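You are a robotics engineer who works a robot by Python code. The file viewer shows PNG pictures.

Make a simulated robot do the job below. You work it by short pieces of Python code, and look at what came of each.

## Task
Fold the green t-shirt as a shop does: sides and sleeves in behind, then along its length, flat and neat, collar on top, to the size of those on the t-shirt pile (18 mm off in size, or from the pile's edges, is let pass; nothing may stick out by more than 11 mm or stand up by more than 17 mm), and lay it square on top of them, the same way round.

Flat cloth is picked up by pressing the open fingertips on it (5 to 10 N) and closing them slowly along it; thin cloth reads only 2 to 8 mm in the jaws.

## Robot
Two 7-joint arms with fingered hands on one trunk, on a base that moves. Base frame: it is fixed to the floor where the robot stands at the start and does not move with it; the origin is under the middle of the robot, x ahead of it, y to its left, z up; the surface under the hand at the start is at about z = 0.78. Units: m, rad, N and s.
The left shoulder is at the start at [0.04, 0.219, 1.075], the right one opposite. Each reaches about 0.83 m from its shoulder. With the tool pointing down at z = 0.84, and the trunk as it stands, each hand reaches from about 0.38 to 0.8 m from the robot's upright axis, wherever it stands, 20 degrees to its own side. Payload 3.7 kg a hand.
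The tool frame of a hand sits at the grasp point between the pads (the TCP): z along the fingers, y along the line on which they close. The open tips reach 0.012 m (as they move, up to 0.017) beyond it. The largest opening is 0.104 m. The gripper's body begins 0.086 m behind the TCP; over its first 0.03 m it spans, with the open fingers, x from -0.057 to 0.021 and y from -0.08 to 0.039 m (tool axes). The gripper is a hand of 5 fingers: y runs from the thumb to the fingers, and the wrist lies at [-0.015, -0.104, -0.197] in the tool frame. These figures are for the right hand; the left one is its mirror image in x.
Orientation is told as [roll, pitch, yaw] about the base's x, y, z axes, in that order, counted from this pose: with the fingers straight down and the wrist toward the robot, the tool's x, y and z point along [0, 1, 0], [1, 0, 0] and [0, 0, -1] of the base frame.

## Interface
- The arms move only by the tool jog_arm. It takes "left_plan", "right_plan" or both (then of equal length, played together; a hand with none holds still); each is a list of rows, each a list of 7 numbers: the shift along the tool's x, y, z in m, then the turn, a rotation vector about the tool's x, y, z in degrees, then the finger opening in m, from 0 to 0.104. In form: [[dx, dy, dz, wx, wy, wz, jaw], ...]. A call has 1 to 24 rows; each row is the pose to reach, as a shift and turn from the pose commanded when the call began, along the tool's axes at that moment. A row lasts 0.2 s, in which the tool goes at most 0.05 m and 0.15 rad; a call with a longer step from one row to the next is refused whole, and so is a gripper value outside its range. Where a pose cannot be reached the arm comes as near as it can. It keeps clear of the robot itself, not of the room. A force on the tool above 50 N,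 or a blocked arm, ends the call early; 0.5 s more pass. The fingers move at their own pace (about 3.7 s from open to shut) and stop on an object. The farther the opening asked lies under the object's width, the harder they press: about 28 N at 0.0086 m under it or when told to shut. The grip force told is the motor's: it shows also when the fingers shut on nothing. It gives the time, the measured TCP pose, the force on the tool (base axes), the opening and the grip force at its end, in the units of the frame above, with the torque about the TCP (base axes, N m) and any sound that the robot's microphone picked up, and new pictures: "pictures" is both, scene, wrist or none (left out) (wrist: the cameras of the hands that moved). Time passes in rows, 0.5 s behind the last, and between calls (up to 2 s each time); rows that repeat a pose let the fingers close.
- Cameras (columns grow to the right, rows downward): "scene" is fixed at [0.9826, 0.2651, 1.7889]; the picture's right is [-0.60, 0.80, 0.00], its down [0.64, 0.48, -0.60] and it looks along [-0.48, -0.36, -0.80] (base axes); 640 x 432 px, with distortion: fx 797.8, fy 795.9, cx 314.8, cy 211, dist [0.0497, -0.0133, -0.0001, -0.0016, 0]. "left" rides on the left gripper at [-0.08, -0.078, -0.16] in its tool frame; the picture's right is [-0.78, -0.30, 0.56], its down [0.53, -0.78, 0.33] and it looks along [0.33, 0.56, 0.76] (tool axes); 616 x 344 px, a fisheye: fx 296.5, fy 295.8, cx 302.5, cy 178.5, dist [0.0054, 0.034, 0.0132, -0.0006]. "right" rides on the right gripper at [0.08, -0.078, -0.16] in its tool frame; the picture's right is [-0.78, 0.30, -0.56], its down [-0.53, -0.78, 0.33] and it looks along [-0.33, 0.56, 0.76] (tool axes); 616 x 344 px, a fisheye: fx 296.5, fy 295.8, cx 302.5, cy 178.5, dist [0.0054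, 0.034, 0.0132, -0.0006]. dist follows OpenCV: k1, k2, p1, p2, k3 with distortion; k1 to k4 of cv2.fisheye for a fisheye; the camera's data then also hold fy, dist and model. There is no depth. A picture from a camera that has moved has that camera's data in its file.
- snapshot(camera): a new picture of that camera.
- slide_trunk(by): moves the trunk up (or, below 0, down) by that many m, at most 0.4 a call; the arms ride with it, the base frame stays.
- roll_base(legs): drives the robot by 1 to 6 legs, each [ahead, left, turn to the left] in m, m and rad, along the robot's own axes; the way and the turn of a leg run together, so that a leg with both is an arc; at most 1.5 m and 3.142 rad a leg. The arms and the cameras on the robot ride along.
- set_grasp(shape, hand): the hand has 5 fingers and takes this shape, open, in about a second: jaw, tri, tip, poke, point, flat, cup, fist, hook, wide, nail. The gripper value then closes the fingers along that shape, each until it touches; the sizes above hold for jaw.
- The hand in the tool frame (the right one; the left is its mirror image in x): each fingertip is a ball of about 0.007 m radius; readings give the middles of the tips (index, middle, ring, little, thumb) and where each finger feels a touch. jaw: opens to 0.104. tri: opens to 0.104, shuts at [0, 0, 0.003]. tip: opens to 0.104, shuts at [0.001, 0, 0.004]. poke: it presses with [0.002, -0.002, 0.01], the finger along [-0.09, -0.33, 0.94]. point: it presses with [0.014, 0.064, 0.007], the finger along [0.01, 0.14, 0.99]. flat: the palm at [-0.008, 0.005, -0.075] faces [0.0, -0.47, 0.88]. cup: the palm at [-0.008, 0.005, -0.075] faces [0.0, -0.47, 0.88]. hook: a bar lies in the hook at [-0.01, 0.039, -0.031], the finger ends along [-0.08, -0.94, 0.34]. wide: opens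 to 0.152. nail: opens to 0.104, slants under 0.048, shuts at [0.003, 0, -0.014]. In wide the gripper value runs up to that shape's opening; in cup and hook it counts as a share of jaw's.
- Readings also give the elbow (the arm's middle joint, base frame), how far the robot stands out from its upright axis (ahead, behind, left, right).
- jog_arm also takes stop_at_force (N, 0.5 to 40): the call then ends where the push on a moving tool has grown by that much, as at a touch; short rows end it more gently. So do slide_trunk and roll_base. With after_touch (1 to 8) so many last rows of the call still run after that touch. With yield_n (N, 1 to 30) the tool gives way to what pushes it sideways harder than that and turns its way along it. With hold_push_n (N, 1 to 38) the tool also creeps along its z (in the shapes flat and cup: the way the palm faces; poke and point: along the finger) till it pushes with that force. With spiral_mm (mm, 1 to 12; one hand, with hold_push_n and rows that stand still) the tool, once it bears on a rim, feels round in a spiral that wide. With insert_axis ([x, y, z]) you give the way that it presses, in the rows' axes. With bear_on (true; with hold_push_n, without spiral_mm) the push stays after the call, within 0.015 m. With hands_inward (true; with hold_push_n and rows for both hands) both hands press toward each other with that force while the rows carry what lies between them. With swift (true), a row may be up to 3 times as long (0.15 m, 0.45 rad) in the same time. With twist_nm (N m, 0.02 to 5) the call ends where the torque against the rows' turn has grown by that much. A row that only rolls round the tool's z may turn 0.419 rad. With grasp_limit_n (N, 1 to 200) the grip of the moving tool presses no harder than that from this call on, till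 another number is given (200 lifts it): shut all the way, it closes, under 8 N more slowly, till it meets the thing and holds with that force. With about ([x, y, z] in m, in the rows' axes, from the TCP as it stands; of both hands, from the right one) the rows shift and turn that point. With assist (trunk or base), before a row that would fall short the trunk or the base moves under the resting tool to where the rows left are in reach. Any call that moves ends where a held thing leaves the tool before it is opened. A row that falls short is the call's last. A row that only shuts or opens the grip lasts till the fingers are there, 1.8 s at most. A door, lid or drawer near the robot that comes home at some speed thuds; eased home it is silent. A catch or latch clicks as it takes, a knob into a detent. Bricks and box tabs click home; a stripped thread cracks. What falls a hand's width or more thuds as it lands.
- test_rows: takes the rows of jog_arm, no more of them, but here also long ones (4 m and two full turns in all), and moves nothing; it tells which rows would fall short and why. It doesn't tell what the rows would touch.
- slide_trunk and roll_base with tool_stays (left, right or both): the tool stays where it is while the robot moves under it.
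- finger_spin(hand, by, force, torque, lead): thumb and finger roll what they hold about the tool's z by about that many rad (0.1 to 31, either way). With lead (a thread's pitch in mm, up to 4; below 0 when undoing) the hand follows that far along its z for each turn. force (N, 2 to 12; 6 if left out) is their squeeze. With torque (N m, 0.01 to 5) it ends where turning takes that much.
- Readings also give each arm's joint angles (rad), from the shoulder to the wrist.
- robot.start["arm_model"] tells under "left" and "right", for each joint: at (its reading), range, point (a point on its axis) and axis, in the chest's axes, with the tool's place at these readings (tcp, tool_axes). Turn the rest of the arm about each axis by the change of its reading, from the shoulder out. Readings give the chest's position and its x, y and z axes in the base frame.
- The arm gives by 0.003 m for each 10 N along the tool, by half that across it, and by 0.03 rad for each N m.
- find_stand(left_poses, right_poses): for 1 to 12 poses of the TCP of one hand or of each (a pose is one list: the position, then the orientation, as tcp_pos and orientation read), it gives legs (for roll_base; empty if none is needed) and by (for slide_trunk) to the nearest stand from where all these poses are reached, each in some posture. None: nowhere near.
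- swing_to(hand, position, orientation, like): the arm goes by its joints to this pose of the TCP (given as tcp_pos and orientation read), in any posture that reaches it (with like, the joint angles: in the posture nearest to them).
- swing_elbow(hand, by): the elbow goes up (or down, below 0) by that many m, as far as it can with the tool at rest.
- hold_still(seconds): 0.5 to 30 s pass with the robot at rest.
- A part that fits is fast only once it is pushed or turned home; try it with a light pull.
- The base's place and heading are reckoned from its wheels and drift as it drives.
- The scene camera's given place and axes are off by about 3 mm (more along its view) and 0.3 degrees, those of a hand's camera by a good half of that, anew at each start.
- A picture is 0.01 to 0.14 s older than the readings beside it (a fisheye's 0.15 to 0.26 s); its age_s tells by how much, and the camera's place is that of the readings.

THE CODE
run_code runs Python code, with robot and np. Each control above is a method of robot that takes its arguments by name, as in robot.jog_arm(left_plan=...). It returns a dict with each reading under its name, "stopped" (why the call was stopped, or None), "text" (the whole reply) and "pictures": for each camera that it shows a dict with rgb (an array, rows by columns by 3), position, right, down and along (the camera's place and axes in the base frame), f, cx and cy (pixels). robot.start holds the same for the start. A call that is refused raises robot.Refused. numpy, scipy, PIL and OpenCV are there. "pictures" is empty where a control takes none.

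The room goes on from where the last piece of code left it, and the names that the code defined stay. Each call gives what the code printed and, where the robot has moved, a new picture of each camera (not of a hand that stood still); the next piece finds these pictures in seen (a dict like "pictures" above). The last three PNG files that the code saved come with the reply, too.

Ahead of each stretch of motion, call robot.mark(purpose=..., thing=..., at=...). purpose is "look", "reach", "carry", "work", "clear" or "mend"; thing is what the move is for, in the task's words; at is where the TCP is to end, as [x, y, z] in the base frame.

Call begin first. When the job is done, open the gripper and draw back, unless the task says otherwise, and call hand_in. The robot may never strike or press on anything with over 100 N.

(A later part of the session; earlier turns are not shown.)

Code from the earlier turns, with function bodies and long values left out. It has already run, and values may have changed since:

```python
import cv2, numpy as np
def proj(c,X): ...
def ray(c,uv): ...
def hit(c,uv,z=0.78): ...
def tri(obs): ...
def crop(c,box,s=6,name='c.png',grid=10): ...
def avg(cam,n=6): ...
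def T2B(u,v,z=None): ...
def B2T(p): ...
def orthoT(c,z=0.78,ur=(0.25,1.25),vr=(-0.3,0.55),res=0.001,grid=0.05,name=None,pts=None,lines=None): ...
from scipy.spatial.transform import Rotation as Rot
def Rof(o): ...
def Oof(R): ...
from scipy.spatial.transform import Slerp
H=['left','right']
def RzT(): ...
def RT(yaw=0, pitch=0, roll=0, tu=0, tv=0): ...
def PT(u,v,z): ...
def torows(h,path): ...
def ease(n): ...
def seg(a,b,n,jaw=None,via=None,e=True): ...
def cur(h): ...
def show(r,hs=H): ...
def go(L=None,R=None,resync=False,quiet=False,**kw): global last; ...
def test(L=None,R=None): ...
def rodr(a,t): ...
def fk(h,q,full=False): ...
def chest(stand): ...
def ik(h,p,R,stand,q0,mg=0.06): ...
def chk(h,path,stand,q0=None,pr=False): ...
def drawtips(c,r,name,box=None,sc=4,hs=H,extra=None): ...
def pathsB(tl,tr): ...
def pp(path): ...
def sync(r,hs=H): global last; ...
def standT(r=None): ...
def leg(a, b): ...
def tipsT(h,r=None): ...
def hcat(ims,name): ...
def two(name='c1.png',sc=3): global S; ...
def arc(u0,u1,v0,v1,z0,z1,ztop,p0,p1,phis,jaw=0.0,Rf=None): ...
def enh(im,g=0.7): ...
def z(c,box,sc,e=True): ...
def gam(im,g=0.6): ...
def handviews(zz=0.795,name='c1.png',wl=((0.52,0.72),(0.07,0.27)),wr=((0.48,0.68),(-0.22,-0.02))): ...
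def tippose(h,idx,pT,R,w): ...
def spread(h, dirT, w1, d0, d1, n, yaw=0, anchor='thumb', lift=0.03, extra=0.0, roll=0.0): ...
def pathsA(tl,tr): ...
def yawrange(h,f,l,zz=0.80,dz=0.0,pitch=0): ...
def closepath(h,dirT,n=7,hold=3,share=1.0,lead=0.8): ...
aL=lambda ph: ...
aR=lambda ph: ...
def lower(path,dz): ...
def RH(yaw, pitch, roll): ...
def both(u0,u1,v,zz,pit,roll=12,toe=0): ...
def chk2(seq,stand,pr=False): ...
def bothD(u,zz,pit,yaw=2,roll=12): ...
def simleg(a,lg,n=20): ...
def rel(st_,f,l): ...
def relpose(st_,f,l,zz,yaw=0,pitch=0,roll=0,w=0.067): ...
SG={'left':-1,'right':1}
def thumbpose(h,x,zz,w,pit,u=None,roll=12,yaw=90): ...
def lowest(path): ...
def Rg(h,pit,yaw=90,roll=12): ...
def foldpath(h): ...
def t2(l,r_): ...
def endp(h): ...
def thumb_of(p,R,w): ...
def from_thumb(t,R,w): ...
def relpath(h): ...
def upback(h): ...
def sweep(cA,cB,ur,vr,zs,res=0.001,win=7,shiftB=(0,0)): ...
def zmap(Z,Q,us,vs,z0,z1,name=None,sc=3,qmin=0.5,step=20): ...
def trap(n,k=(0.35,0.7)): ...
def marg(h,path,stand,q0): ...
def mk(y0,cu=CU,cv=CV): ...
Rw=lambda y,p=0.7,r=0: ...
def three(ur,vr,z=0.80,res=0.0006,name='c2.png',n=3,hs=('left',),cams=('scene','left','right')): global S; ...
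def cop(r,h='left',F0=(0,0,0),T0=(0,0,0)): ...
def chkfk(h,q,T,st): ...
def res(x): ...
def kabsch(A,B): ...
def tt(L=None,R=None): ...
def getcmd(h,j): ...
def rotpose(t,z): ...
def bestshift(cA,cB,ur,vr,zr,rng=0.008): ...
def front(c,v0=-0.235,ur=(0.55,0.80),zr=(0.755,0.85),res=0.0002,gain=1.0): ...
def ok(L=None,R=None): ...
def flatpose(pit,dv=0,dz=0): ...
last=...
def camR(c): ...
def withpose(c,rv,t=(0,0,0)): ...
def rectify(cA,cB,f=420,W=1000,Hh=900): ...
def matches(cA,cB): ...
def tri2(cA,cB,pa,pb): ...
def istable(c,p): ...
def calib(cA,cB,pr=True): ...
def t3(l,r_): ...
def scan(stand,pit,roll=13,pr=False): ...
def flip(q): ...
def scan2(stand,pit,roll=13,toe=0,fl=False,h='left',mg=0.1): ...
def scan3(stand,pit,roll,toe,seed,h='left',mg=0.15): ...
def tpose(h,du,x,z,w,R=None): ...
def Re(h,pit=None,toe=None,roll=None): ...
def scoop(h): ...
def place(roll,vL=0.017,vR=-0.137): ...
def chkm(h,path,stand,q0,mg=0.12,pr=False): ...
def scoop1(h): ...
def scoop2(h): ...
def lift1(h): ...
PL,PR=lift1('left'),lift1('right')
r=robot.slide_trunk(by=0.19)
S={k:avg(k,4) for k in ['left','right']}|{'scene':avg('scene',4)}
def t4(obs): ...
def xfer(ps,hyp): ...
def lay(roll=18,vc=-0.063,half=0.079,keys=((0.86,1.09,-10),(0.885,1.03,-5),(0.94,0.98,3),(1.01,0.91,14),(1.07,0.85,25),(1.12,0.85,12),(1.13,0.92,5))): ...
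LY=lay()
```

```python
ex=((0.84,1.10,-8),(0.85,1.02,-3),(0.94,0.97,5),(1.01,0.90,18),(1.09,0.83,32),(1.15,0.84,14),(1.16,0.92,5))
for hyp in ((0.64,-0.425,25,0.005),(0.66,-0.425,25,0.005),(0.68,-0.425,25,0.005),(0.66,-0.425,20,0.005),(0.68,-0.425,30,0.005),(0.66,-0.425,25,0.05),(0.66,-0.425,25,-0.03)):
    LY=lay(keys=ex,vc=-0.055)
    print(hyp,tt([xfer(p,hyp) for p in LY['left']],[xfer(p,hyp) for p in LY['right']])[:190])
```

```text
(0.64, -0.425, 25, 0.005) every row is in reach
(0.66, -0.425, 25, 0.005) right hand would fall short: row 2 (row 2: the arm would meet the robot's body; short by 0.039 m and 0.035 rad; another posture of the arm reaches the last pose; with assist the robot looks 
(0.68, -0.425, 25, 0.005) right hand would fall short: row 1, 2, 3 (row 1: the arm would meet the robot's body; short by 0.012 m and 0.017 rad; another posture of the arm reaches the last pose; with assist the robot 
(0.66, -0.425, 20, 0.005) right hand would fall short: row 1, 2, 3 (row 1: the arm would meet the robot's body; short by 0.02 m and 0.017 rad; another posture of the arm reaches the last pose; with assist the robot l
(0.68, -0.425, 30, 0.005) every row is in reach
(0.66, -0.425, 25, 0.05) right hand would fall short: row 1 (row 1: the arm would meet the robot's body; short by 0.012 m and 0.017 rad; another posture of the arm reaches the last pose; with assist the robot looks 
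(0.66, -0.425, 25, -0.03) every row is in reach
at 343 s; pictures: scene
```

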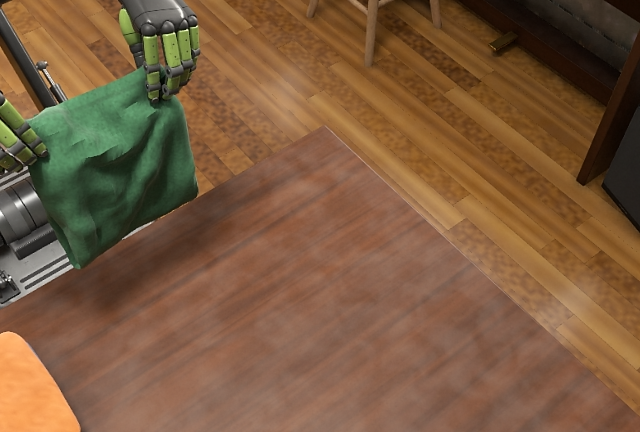

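```python
HYP=(0.645,-0.425,27,0.005)
LY=lay(keys=((0.868,1.09,-8),),half=0.0775)
def pre(h):
    b=xfer(LY[h][0],HYP); return seg(cur(h),b,18)
# keep the spacing constant: interpolate centre and direction together
def pair(a,b,n,via=None):
    ca=(a['left'][0]+a['right'][0])/2; cb=(b['left'][0]+b['right'][0])/2
    da=a['left'][0]-a['right'][0]; db=b['left'][0]-b['right'][0]
    aa,ab=np.arctan2(da[1],da[0]),np.arctan2(db[1],db[0]); ab=aa+(ab-aa+np.pi)%(2*np.pi)-np.pi
    out={h:[] for h in H}; SLs={h:Slerp([0,1],Rot.from_matrix([a[h][1],b[h][1]])) for h in H}
    for t in ease(n):
        c=ca*(1-t)+cb*t if via is None else ca*(1-t)**2+2*t*(1-t)*via+cb*t*t
        an=aa+(ab-aa)*t; ln=np.hypot(*da[:2])*(1-t)+np.hypot(*db[:2])*t; d=np.array([ln*np.cos(an),ln*np.sin(an),da[2]*(1-t)+db[2]*t])
        for h in H: out[h].append((c-SG[h]*d/2,SLs[h](t).as_matrix(),b[h][2]))
    return out['left'],out['right']
LY={h:[(PT(0.868+SG[h]*0.00275,-0.063-SG[h]*0.079,1.09),RT(yaw=2,pitch=-8,roll=SG[h]*18),0.0)] for h in H}
tgt={h:xfer(LY[h][0],HYP) for h in H}; print([np.round(B2T(tgt[h][0]),3) for h in H])
PL,PR=pair({h:cur(h) for h in H},tgt,16)
if ok(PL,PR):
    r=go(PL,PR)
    st=standT(); lg=leg(st[:3],HYP[:3]); print(lg)
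    r=robot.roll_base(legs=[lg]); sync(r); print(r['stopped'],standT()); show(r)
    S={k:avg(k,5) for k in ['left','right','scene']}
    hcat([cv2.resize(S['left']['rgb'],None,fx=1.5,fy=1.5),cv2.resize(S['right']['rgb'],None,fx=1.5,fy=1.5)],'c3.png')
```

```text
[array([ 0.385, -0.389,  1.09 ]), array([ 0.529, -0.456,  1.09 ])]
t 347.6 stopped None
left T [ 0.3855 -0.3898  1.0912] cmdT [ 0.3854 -0.3892  1.0903] rpyT [-18.2  -7.8  65.3] F [0.1, 0.7, -1.1] w 0.0 gf 18.3
   tipsT [[0.3939, -0.3861, 1.089], [0.3783, -0.3795, 1.0831], [0.3616, -0.378, 1.083], [0.3834, -0.3987, 1.0866]] q [2.002, 1.454, -1.408, 1.948, 2.016, -1.271, 0.25]
right T [ 0.5281 -0.4556  1.0907] cmdT [ 0.5288 -0.4558  1.0903] rpyT [18.2 -8.  65. ] F [0.3, 0.4, -0.9] w 0.0 gf 17.6
   tipsT [[0.5219, -0.4484, 1.0882], [0.5385, -0.4563, 1.084], [0.552, -0.4657, 1.0819], [0.5224, -0.4651, 1.0857]] q [2.452, -0.159, -1.559, 1.773, 1.639, -1.634, 2.428]
[0.3047776338902455, 0.22825285779828008, -1.1008151605086862]
None (np.float64(0.647468640315074), np.float64(-0.4211761743125426), np.float64(28.42180396508743), np.float64(0.005800000000000027))
t 351.5 stopped None
left T [0.8575 0.0201 1.0935] cmdT [0.8575 0.0201 1.0935] rpyT [-17.9  -8.    3.1] F [0.0, 0.1, -0.7] w 0.0 gf 17.8
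   tipsT [[0.8647, 0.0144, 1.0912], [0.8633, 0.0313, 1.0854], [0.8568, 0.0468, 1.0854], [0.8481, 0.0164, 1.0894]] q [1.983, 1.45, -1.421, 1.909, 2.025, -1.262, 0.204]
right T [ 0.866  -0.1372  1.0929] cmdT [ 0.866  -0.1372  1.0929] rpyT [18.3 -8.1  3. ] F [0.8, -0.6, -1.1] w 0.0 gf 17.9
   tipsT [[0.8694, -0.1284, 1.0904], [0.8703, -0.1467, 1.0862], [0.8683, -0.1631, 1.0841], [0.8564, -0.1379, 1.0875]] q [2.436, -0.183, -1.576, 1.726, 1.628, -1.625, 2.4]
at 352 s; pictures: scene, right, left, c3.png
```

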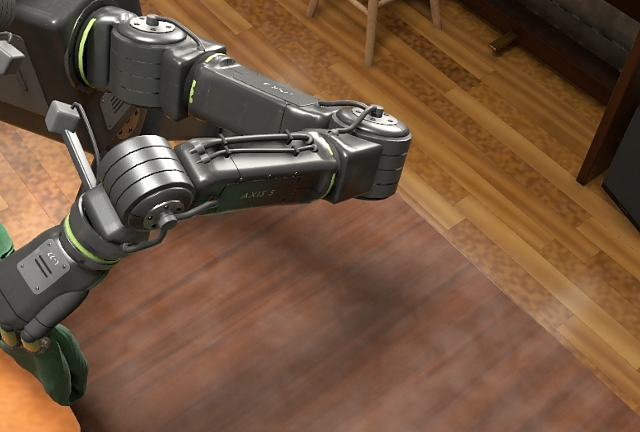

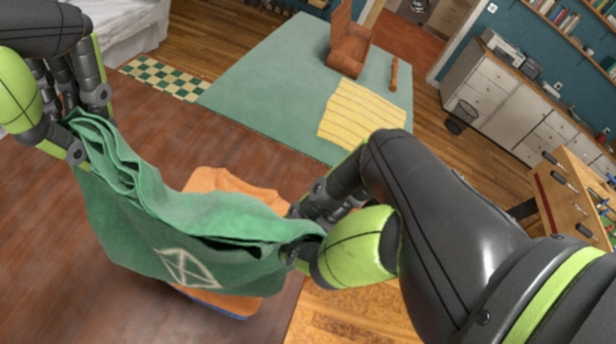

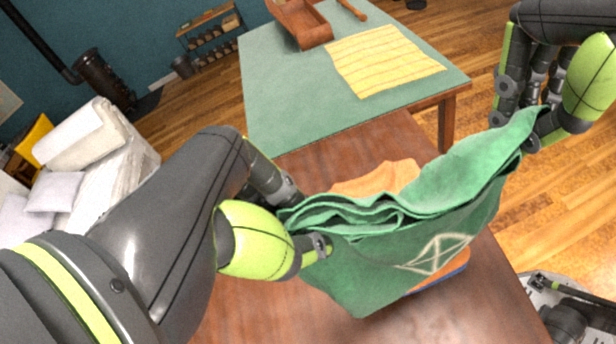

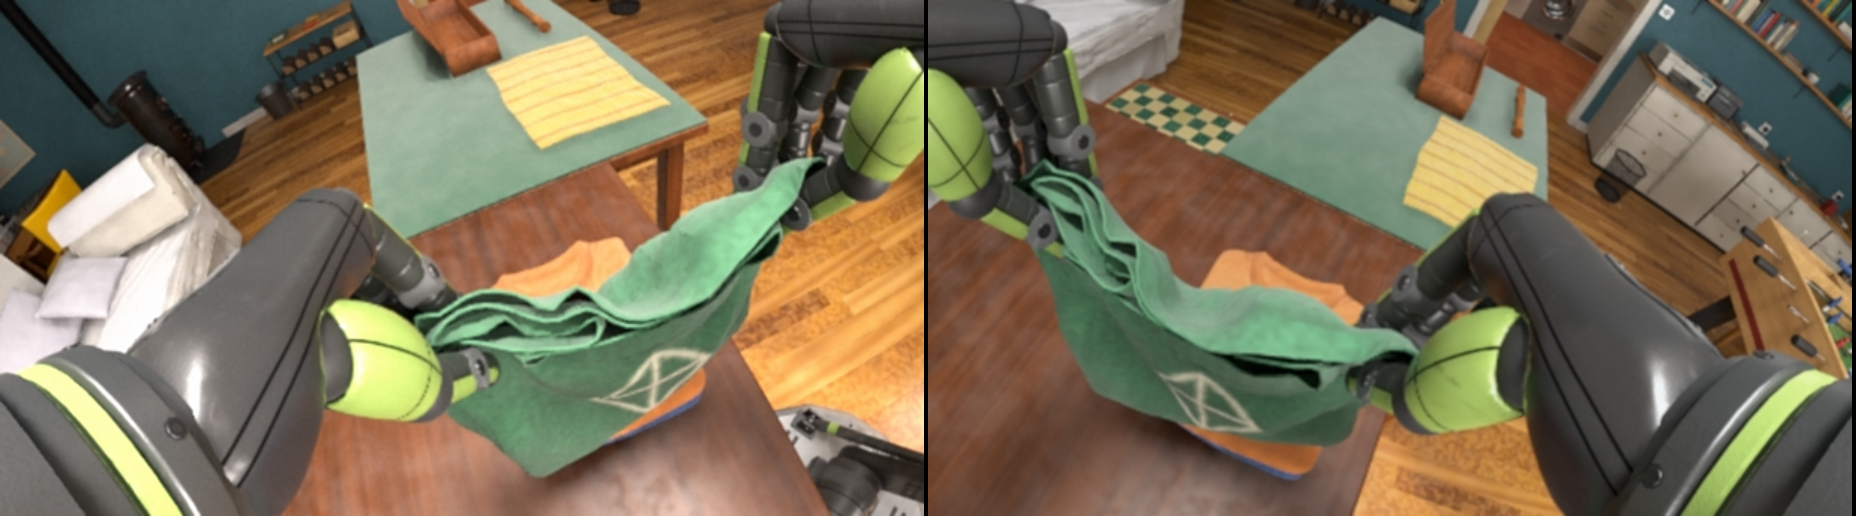

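```python
show(last); print(standT())
S={k:avg(k,6) for k in ['left','right','scene']}
cA,cB=calib(S['left'],S['right'])
ims=[enh(orthoT(c,z=0.813,ur=(0.80,1.16),vr=(-0.26,0.12),res=0.0006,grid=0.02),0.3) for c in (cA,cB,S['scene'])]
hcat(ims,'c1.png')
crop(S['left'],(290,140,530,335),6,'c2.png',20); crop(S['right'],(60,140,300,335),6,'c3.png',20)
print(B2T(cA['position']),B2T(cB['position']))
```

```text
t 351.5 stopped None
left T [0.8575 0.0201 1.0935] cmdT [0.8575 0.0201 1.0935] rpyT [-17.9  -8.    3.1] F [0.0, 0.1, -0.7] w 0.0 gf 17.8
   tipsT [[0.8647, 0.0144, 1.0912], [0.8633, 0.0313, 1.0854], [0.8568, 0.0468, 1.0854], [0.8481, 0.0164, 1.0894]] q [1.983, 1.45, -1.421, 1.909, 2.025, -1.262, 0.204]
right T [ 0.866  -0.1372  1.0929] cmdT [ 0.866  -0.1372  1.0929] rpyT [18.3 -8.1  3. ] F [0.8, -0.6, -1.1] w 0.0 gf 17.9
   tipsT [[0.8694, -0.1284, 1.0904], [0.8703, -0.1467, 1.0862], [0.8683, -0.1631, 1.0841], [0.8564, -0.1379, 1.0875]] q [2.436, -0.183, -1.576, 1.726, 1.628, -1.625, 2.4]
(np.float64(0.647468640315074), np.float64(-0.4211761743125426), np.float64(28.42180396508743), np.float64(0.005800000000000027))
n 197 table 37 x [ 1.6  6.8  2.6  1.9 -3.4 -3.8  3.7 -1.3  0.3 -0.1] med res px 0.22
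[ 0.75679566 -0.01196065  1.25795512] [ 0.76517904 -0.1175442   1.25799252]
at 352 s; pictures: c1.png, c2.png, c3.png
```

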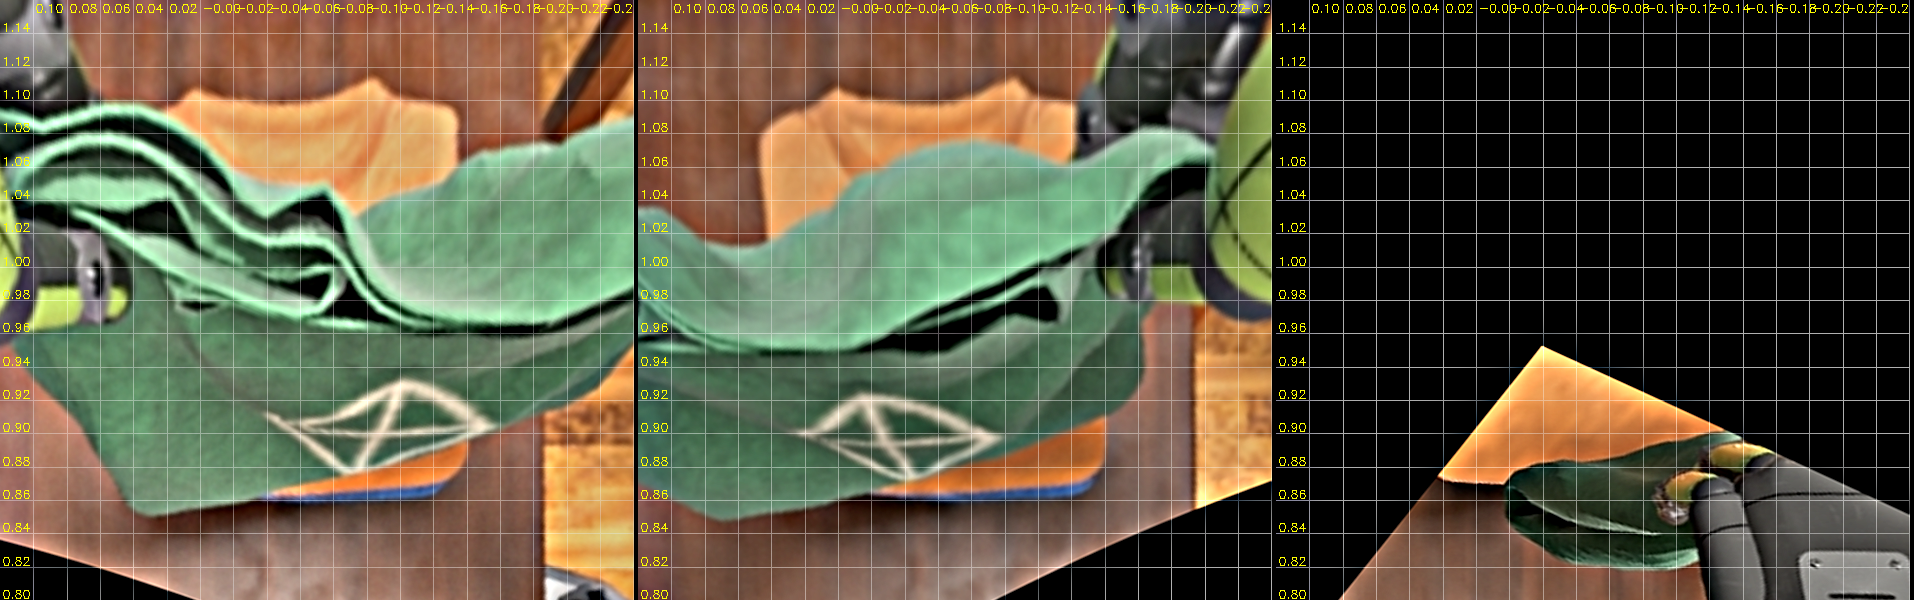

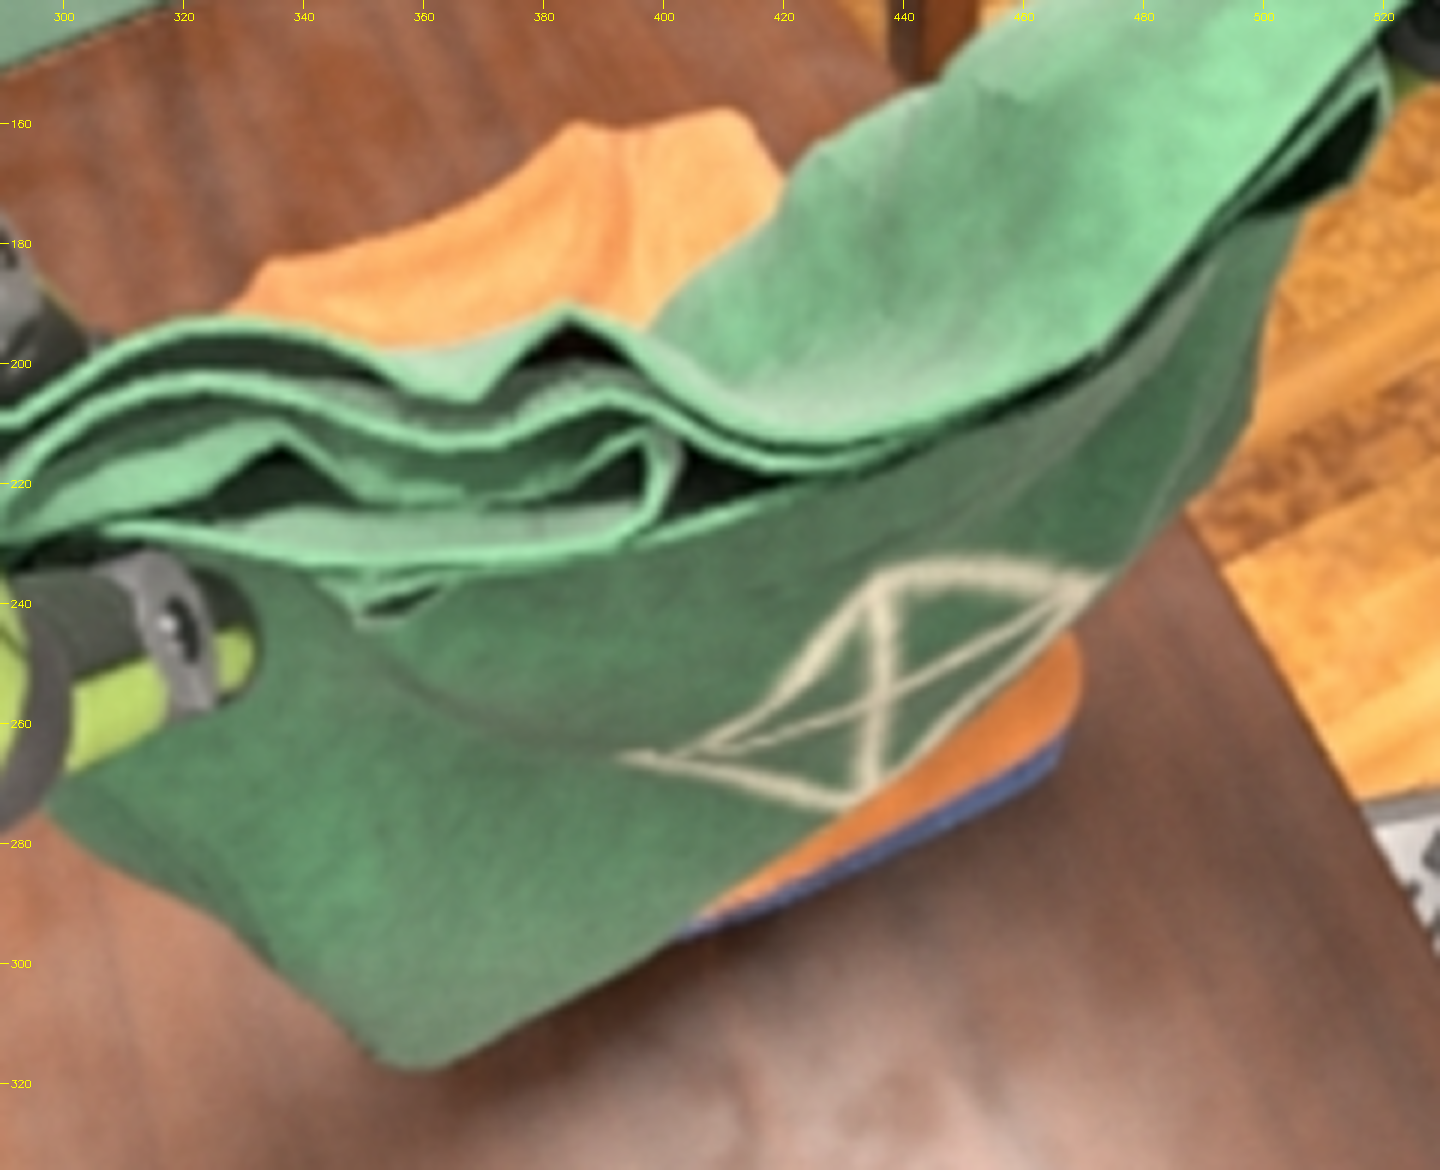

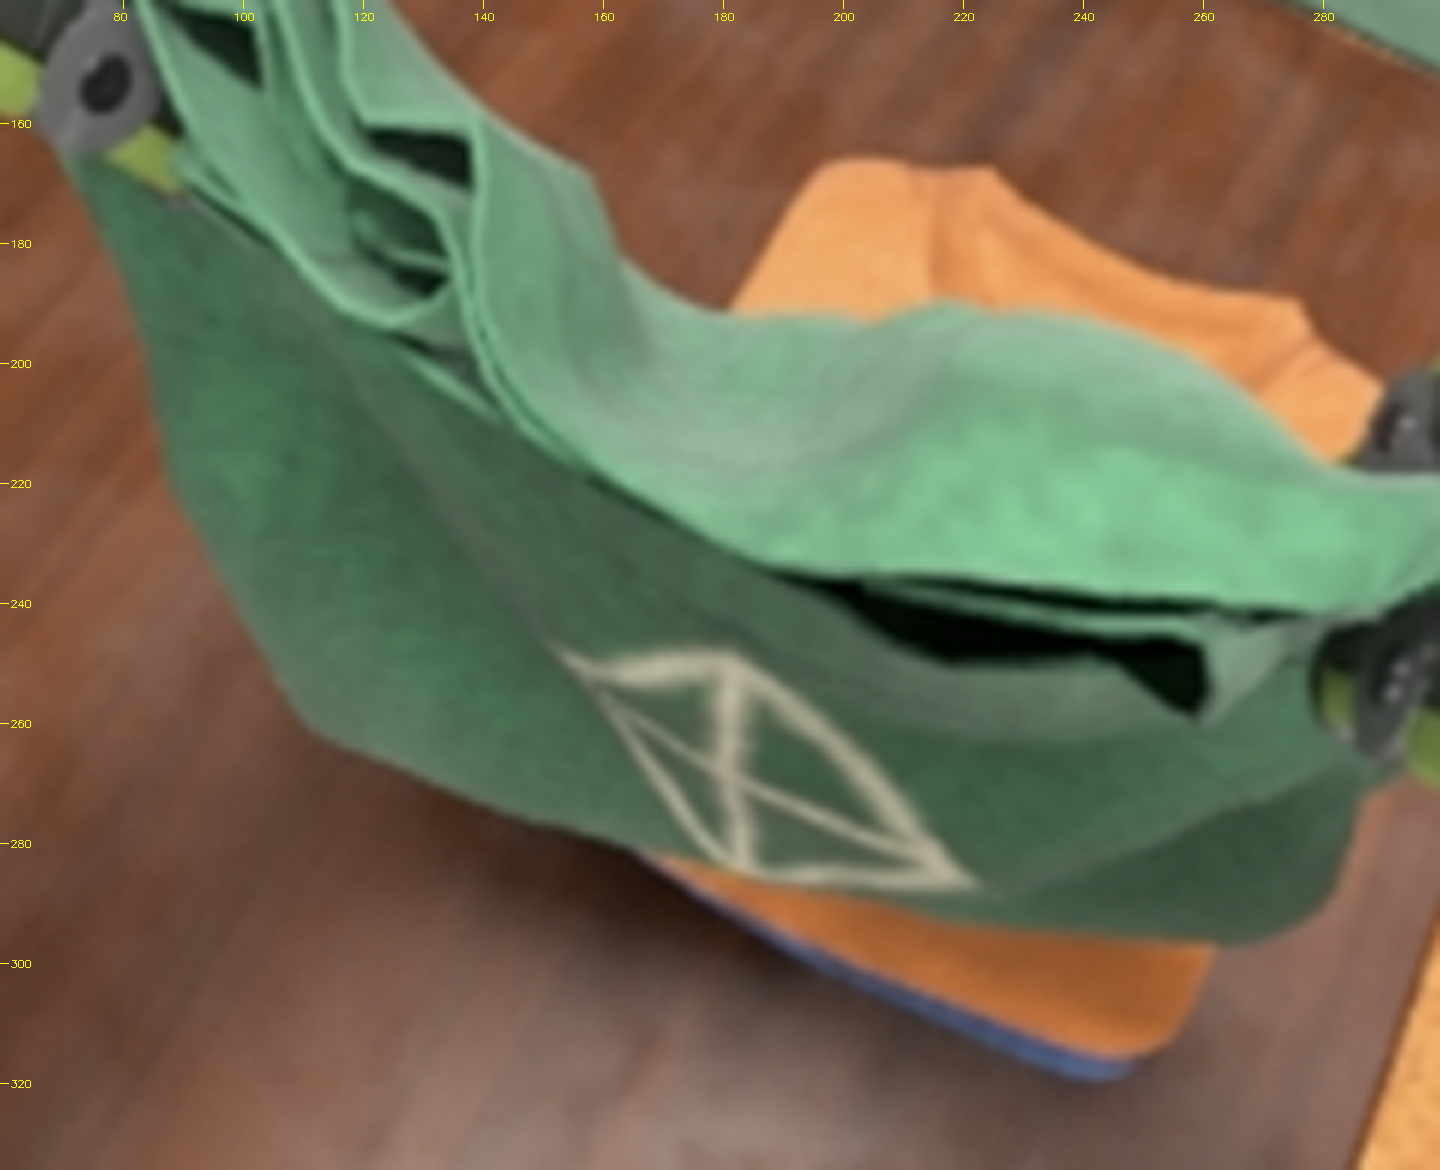

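```python
print('bottom L',t4([(cA,(359,317.5)),(cB,(113,263))]))
print('bottom L+scene',t4([(cA,(359,317.5)),(cB,(113,263)),(S['scene'],(66,404))]))
for pl in ((497,211),(490,221),(493,217)):
    for pr_ in ((270,296.5),(280,290)):
        print('bottom R',pl,pr_,t4([(cA,pl),(cB,pr_)]))
print('logo bottom',t4([(cA,(432,273)),(cB,(184,285))]),'logo top',t4([(cA,(435,236)),(cB,(181,249.5))]))
print('tipL',t4([(cA,(334,183)),(cB,(224,167.5))]),'tipR',t4([(cA,(385,160)),(cB,(275.5,189.5))]))
crop(S['scene'],(0,280,140,432),7,'c1.png',20)
```

```text
bottom L (array([0.8291, 0.0239, 0.9162]), [[0.3, 0.8], [0.4, -0.8]])
bottom L+scene (array([0.8471, 0.0281, 0.8908]), [[-3.6, -8.2], [10.1, -6.6], [21.9, -8.5]])
bottom R (497, 211) (270, 296.5) (array([ 0.8609, -0.1508,  0.9804]), [[0.5, 0.9], [0.3, -1.0]])
bottom R (497, 211) (280, 290) (array([ 0.8725, -0.1599,  0.9638]), [[-1.4, -3.2], [-1.5, 3.3]])
bottom R (490, 221) (270, 296.5) (array([ 0.8709, -0.1555,  0.9425]), [[-0.6, -1.3], [-0.6, 1.4]])
bottom R (490, 221) (280, 290) (array([ 0.883 , -0.1647,  0.9256]), [[-2.1, -5.8], [-3.0, 5.5]])
bottom R (493, 217) (270, 296.5) (array([ 0.8664, -0.1535,  0.959 ]), [[-0.2, -0.4], [-0.2, 0.5]])
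bottom R (493, 217) (280, 290) (array([ 0.8784, -0.1627,  0.9422]), [[-1.9, -4.8], [-2.4, 4.7]])
logo bottom (array([ 0.8414, -0.067 ,  0.944 ]), [[0.0, 0.0], [0.0, -0.1]]) logo top (array([ 0.8438, -0.0657,  1.0354]), [[0.1, 0.2], [0.1, -0.2]])
tipL (array([1.1134, 0.0045, 0.804 ]), [[0.0, 0.1], [0.0, -0.1]]) tipR (array([ 1.118 , -0.1051,  0.8067]), [[-0.0, -0.0], [-0.0, 0.0]])
at 352 s; pictures: c1.png
```

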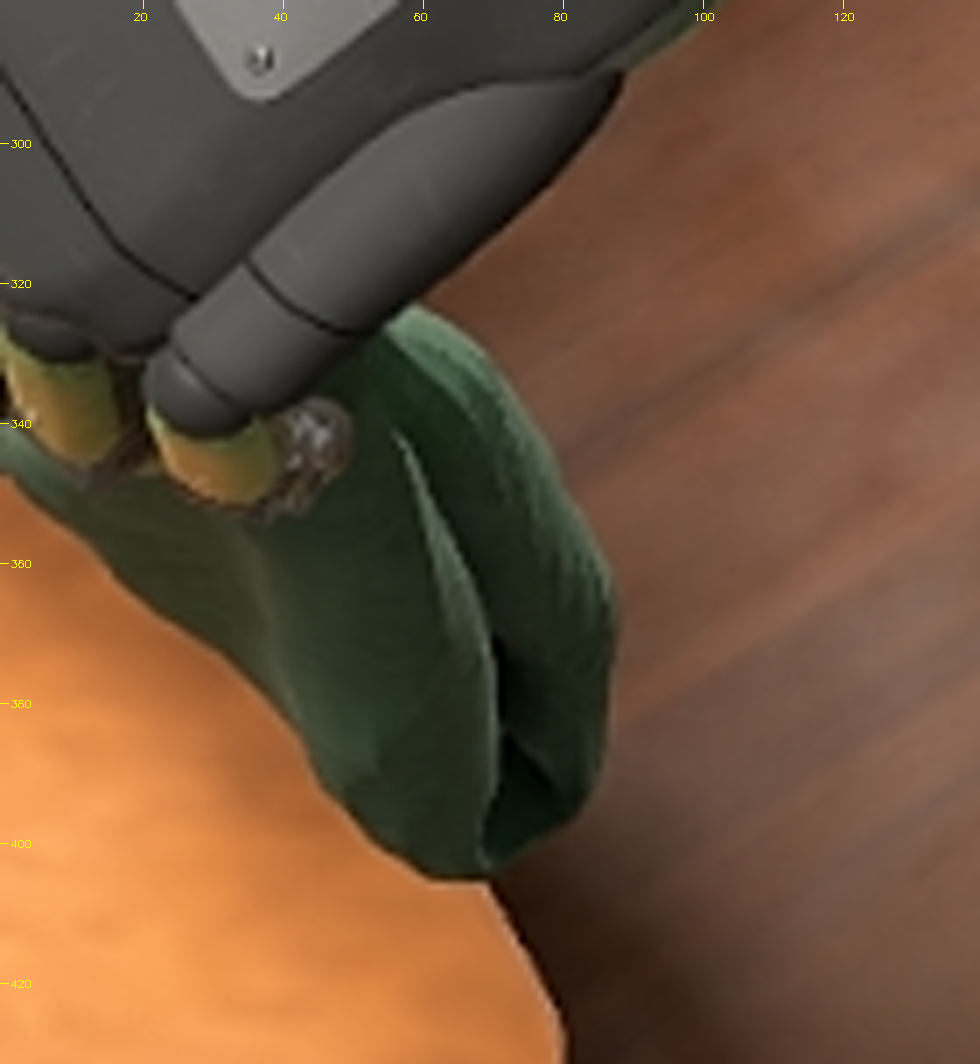

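```python
def both2(uc,vc,z,ang,pit,half=0.079,roll=18,w=0.0,dz=0.0):
    a=np.radians(ang)
    return {h:(PT(uc+SG[h]*half*np.sin(a),vc-SG[h]*half*np.cos(a),z-SG[h]*dz),RT(yaw=ang,pitch=pit,roll=SG[h]*roll),w) for h in H}
K=np.array([[0.8617,-0.0585,1.093,3.0,-8],[0.857,-0.058,1.05,-3.0,-7],[0.859,-0.058,1.02,-4.0,-5],[0.882,-0.058,0.998,-3.0,-1],[0.925,-0.0575,0.972,-1.0,5],[0.975,-0.056,0.932,1.0,13],[1.025,-0.055,0.886,2.0,21],[1.066,-0.054,0.846,2.5,27]])
sK=np.r_[0,np.cumsum(np.hypot(np.diff(K[:,0]),np.diff(K[:,2])))]
from scipy.interpolate import PchipInterpolator
fK=PchipInterpolator(sK,K)
def layrows(s0,s1,n):
    rows=[both2(*fK(s0+(s1-s0)*t)) for t in ease(n)]
    return [x['left'] for x in rows],[x['right'] for x in rows]
PL,PR=layrows(0,sK[4],16)
PL2,PR2=layrows(sK[4],sK[-1],8)
if ok(PL+PL2,PR+PR2):
    robot.mark(purpose="carry",thing="green t-shirt: lay it on the pile, collar on top",at=[float(x) for x in both2(1.077,-0.054,0.836,2.5,28)['left'][0]])
    r=go(PL,PR)
    S={k:avg(k,5) for k in ['left','right','scene']}
    cA,cB=calib(S['left'],S['right'])
    hcat([enh(orthoT(c,z=0.82,ur=(0.80,1.16),vr=(-0.24,0.12),res=0.0006,grid=0.02),0.3) for c in (cA,cB,S['scene'])],'c1.png')
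    crop(S['scene'],(0,280,140,432),6,'c2.png',20)
```

```text
t 356.1 stopped None
left T [0.9275 0.024  0.9699] cmdT [0.9264 0.0215 0.972 ] rpyT [-18.2   5.1  -1.1] F [-0.3, 0.5, -0.4] w 0.0 gf 18.1
   tipsT [[0.9336, 0.0178, 0.9662], [0.9306, 0.0343, 0.9605], [0.9269, 0.0507, 0.9617], [0.9173, 0.0211, 0.968]] q [1.754, 1.206, -1.571, 1.738, 1.932, -1.155, 0.115]
right T [ 0.9243 -0.1338  0.9699] cmdT [ 0.9236 -0.1365  0.972 ] rpyT [18.   4.8 -1.2] F [0.5, -0.1, -1.0] w 0.0 gf 18.0
   tipsT [[0.9277, -0.1252, 0.9665], [0.9263, -0.1436, 0.9625], [0.9227, -0.1598, 0.9612], [0.9141, -0.1332, 0.9662]] q [1.958, -0.072, -1.635, 1.801, 1.349, -1.63, 2.489]
n 183 table 58 x [ 1.5  5.9  3.1 -1.6 -2.6 -4.5  4.3 -0.2 -0.5  0.1] med res px 0.26
at 356 s; pictures: scene, right, left, c1.png, c2.png
```

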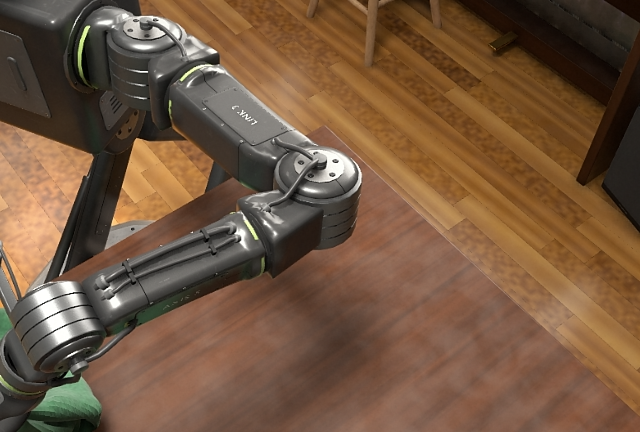

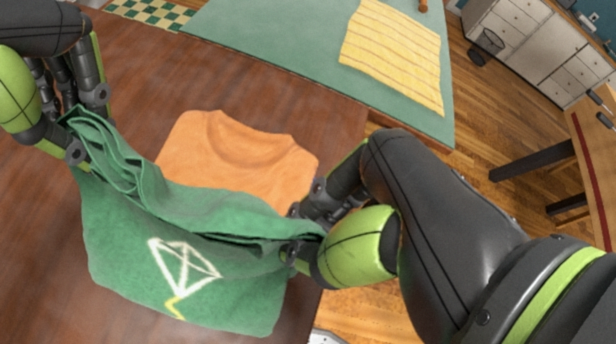

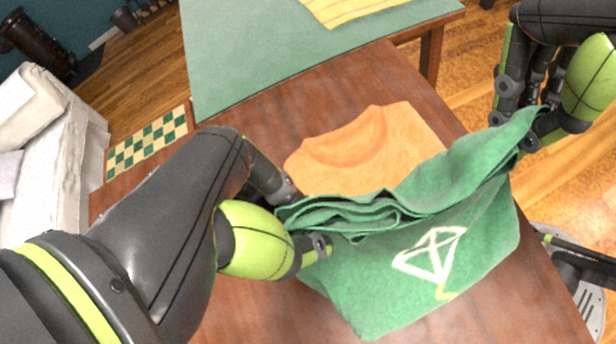

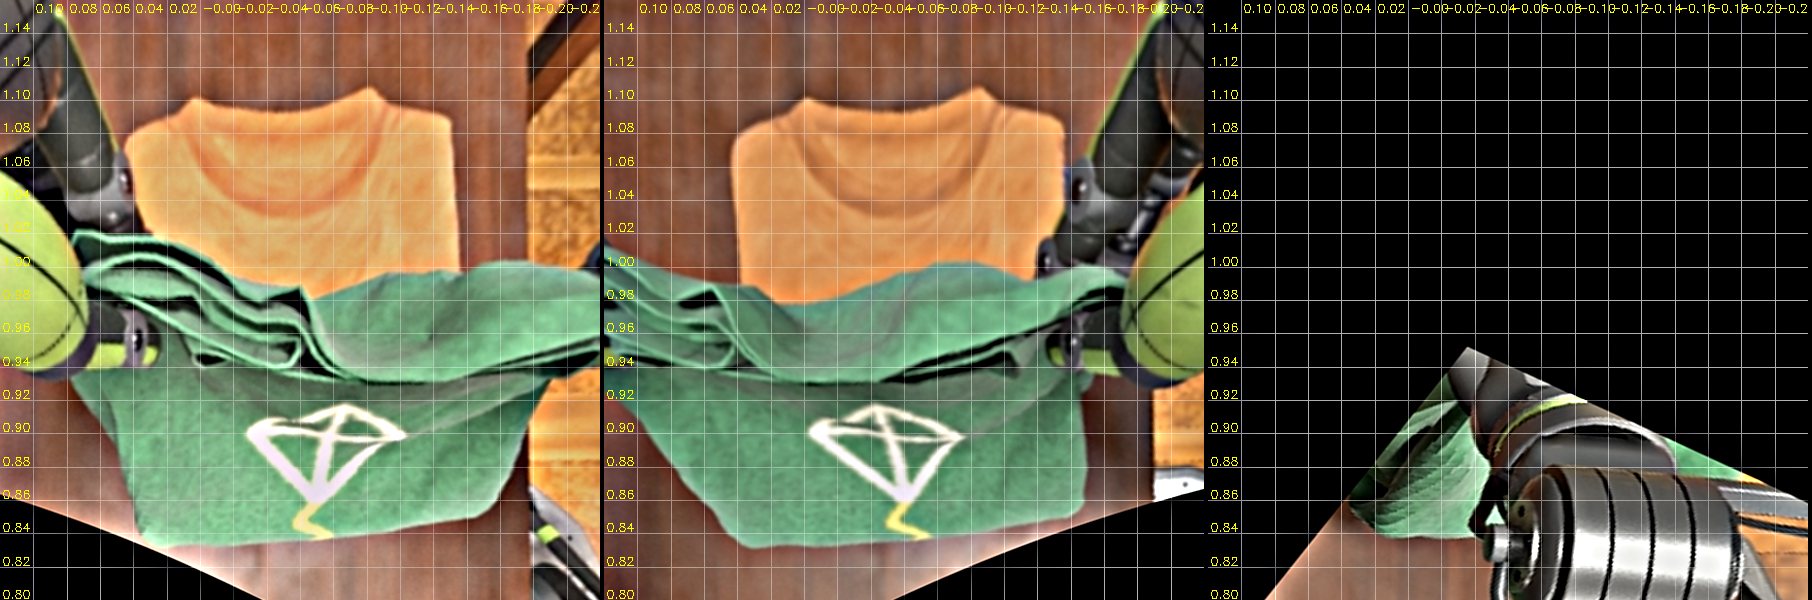

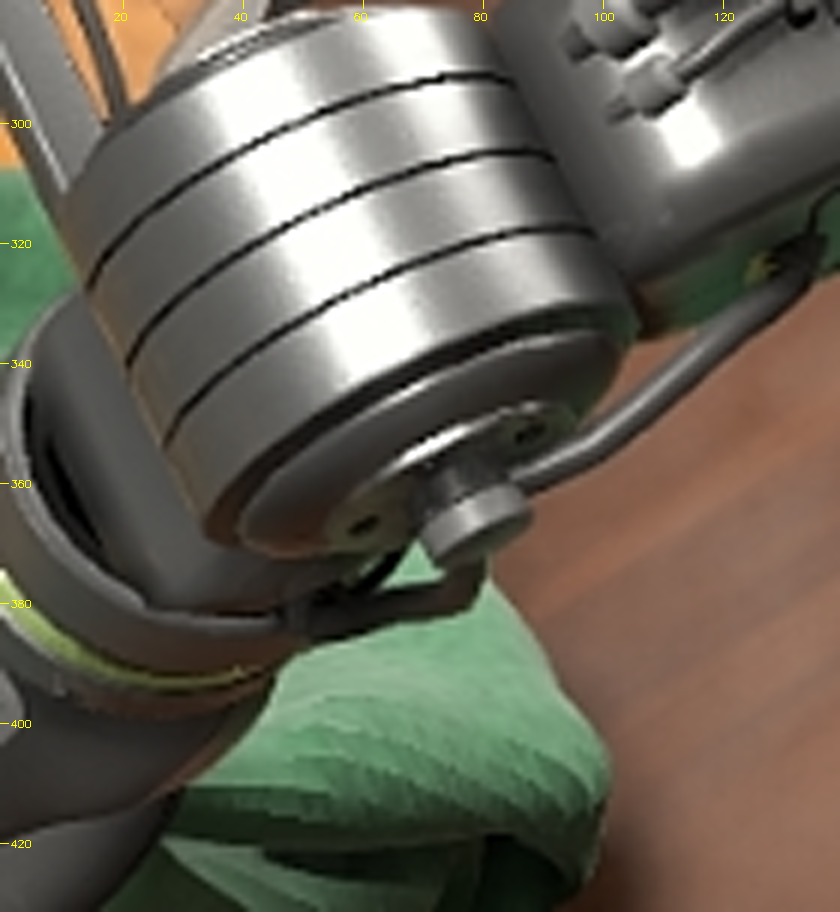

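```python
K=np.array([[0.925,-0.0575,0.972,-1.0,5],[0.965,-0.057,0.948,0.5,11],[1.005,-0.056,0.915,1.5,18],[1.040,-0.055,0.880,2.2,24],[1.066,-0.0545,0.850,2.5,28]])
sK=np.r_[0,np.cumsum(np.hypot(np.diff(K[:,0]),np.diff(K[:,2])))]; fK=PchipInterpolator(sK,K)
PL,PR=layrows(0,sK[-1],13)
def views(name='c1.png',z=0.828,n=5,ur=(0.80,1.16),vr=(-0.24,0.12)):
    global S,cA,cB
    S={k:avg(k,n) for k in ['left','right','scene']}
    try: cA,cB=calib(S['left'],S['right'])
    except Exception as e: print('calib failed',e); cA,cB=S['left'],S['right']
    P=[(0.866,0.036),(1.091,0.047),(1.100,-0.154),(0.872,-0.161)]; ln=[(P[i],P[(i+1)%4]) for i in range(4)]
    hcat([enh(orthoT(c,z=z,ur=ur,vr=vr,res=0.0006,grid=0.02,lines=ln),0.3) for c in (cA,cB,S['scene'])],name)
if ok(PL,PR):
    r=go(PL,PR); views()
    crop(S['scene'],(0,280,140,432),6,'c2.png',20)
```

```text
t 359.3 stopped None
left T [1.0628 0.0265 0.8477] cmdT [1.0626 0.0244 0.85  ] rpyT [-17.9  27.8   2.6] F [-0.9, -0.1, -0.7] w 0.0 gf 18.4
   tipsT [[1.0674, 0.0206, 0.8418], [1.0614, 0.0369, 0.838], [1.0575, 0.053, 0.8407], [1.0528, 0.0229, 0.8499]] q [1.557, 0.494, -1.674, 0.819, 1.923, -1.342, 0.002]
right T [ 1.0699 -0.1305  0.8481] cmdT [ 1.0694 -0.1334  0.85  ] rpyT [18.2 28.   2.3] F [0.2, -0.4, -0.9] w 0.0 gf 17.6
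   tipsT [[1.0712, -0.1217, 0.8438], [1.0691, -0.1393, 0.8409], [1.0665, -0.1566, 0.8404], [1.059, -0.1305, 0.8487]] q [1.588, 0.204, -1.684, 1.407, 1.401, -1.241, 1.866]
n 191 table 16 x [ 7.9  1.3  2.3 -7.9  1.5 -3.8  4.8  0.3 -1.6  0.2] med res px 0.3
at 363 s; pictures: scene, right, left, c1.png, c2.png
```

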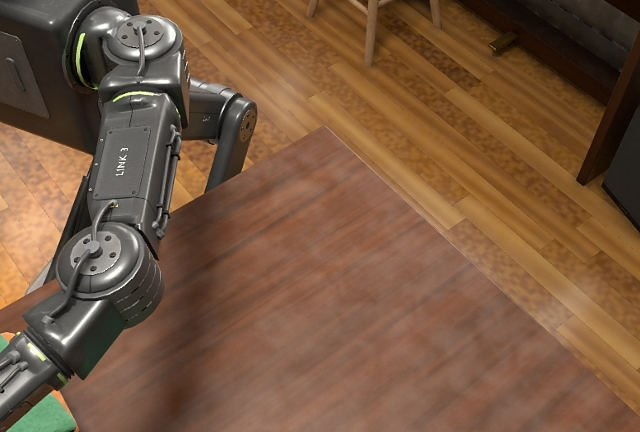

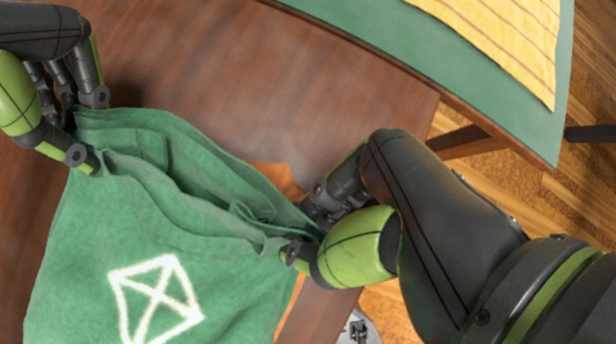

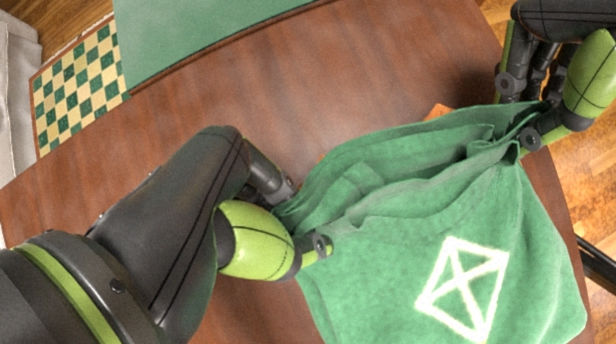

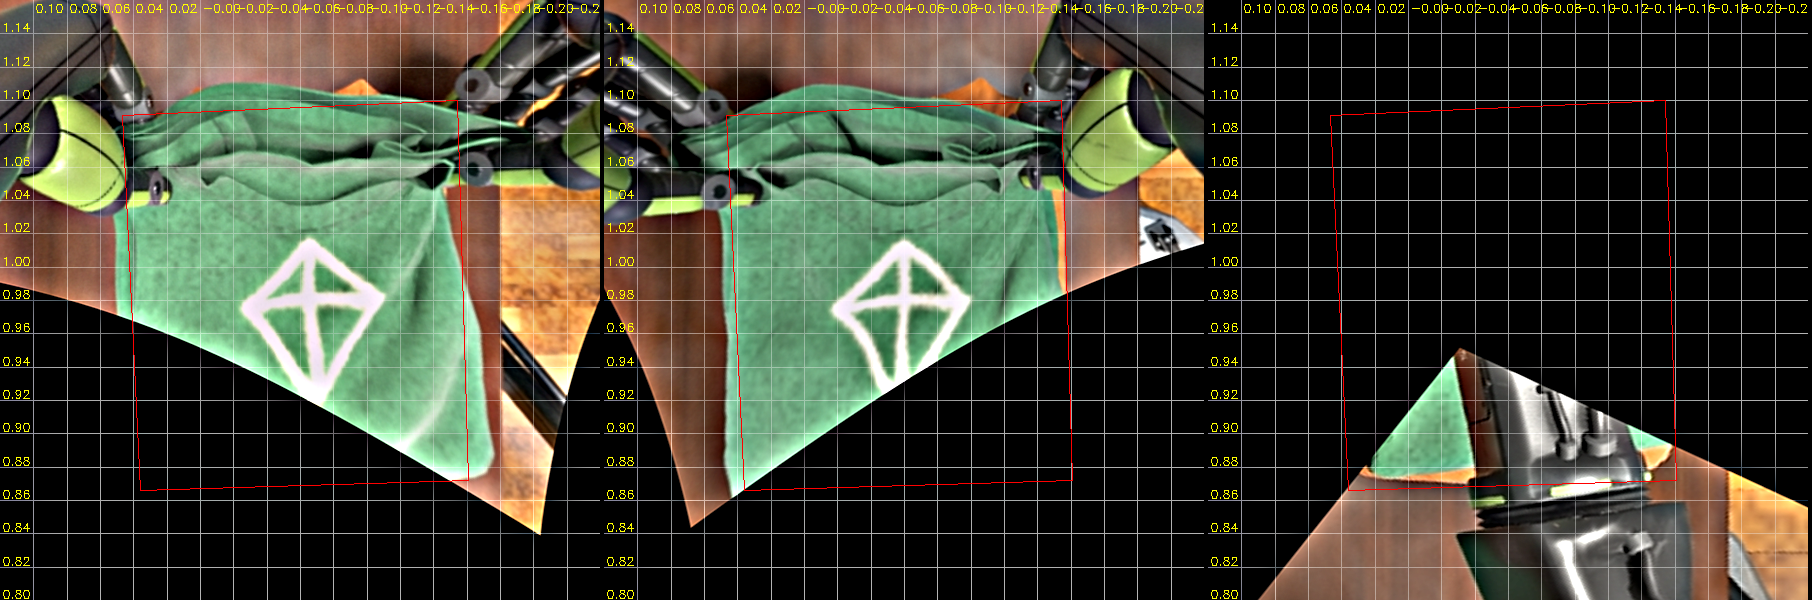

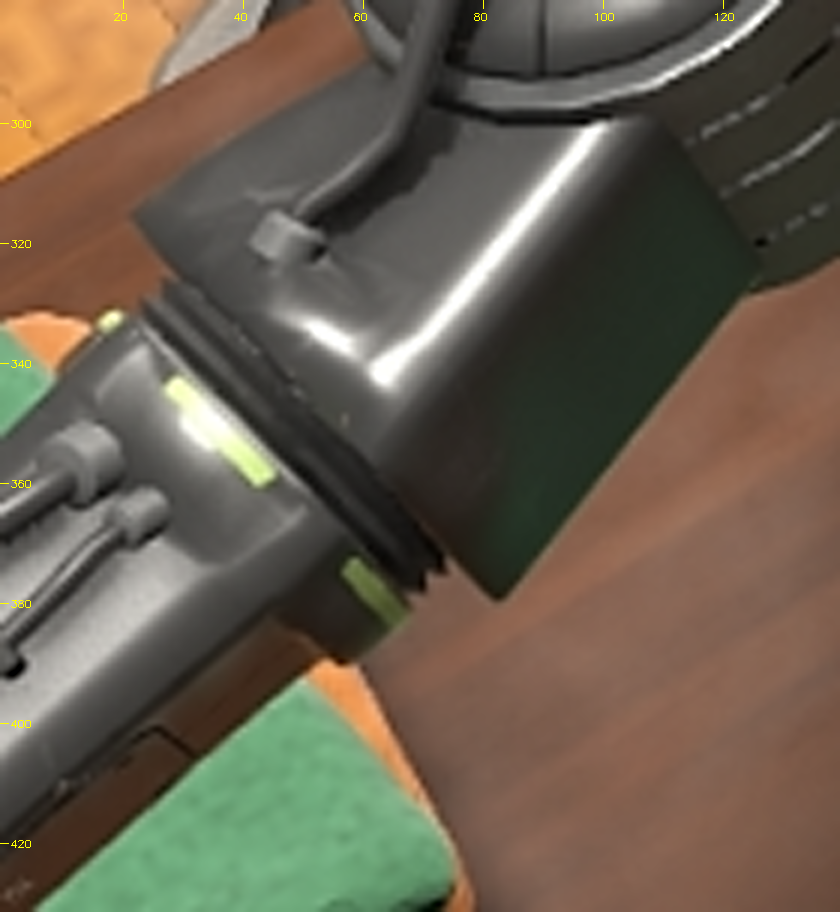

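```python
show(last)
S={k:avg(k,8) for k in ['left','right','scene']}
crop(S['left'],(260,80,616,344),4,'c1.png',20); crop(S['right'],(0,80,356,344),4,'c2.png',20)
zs=np.arange(0.80,0.88,0.0007)
Z,Q,us,vs=sweep(cA,cB,(0.90,1.14),(-0.19,0.08),zs,win=5)
zmap(Z,Q,us,vs,0.805,0.865,'c3.png',sc=4,qmin=0.5,step=12);
print(B2T(cA['position']),B2T(cB['position']))
```

```text
t 359.3 stopped None
left T [1.0628 0.0265 0.8477] cmdT [1.0626 0.0244 0.85  ] rpyT [-17.9  27.8   2.6] F [-0.9, -0.1, -0.7] w 0.0 gf 18.4
   tipsT [[1.0674, 0.0206, 0.8418], [1.0614, 0.0369, 0.838], [1.0575, 0.053, 0.8407], [1.0528, 0.0229, 0.8499]] q [1.557, 0.494, -1.674, 0.819, 1.923, -1.342, 0.002]
right T [ 1.0699 -0.1305  0.8481] cmdT [ 1.0694 -0.1334  0.85  ] rpyT [18.2 28.   2.3] F [0.2, -0.4, -0.9] w 0.0 gf 17.6
   tipsT [[1.0712, -0.1217, 0.8438], [1.0691, -0.1393, 0.8409], [1.0665, -0.1566, 0.8404], [1.059, -0.1305, 0.8487]] q [1.588, 0.204, -1.684, 1.407, 1.401, -1.241, 1.866]
[1.07662155e+00 7.29510585e-04 1.04116454e+00] [ 1.08560806 -0.10350509  1.04122178]
at 363 s; pictures: c1.png, c2.png, c3.png
```

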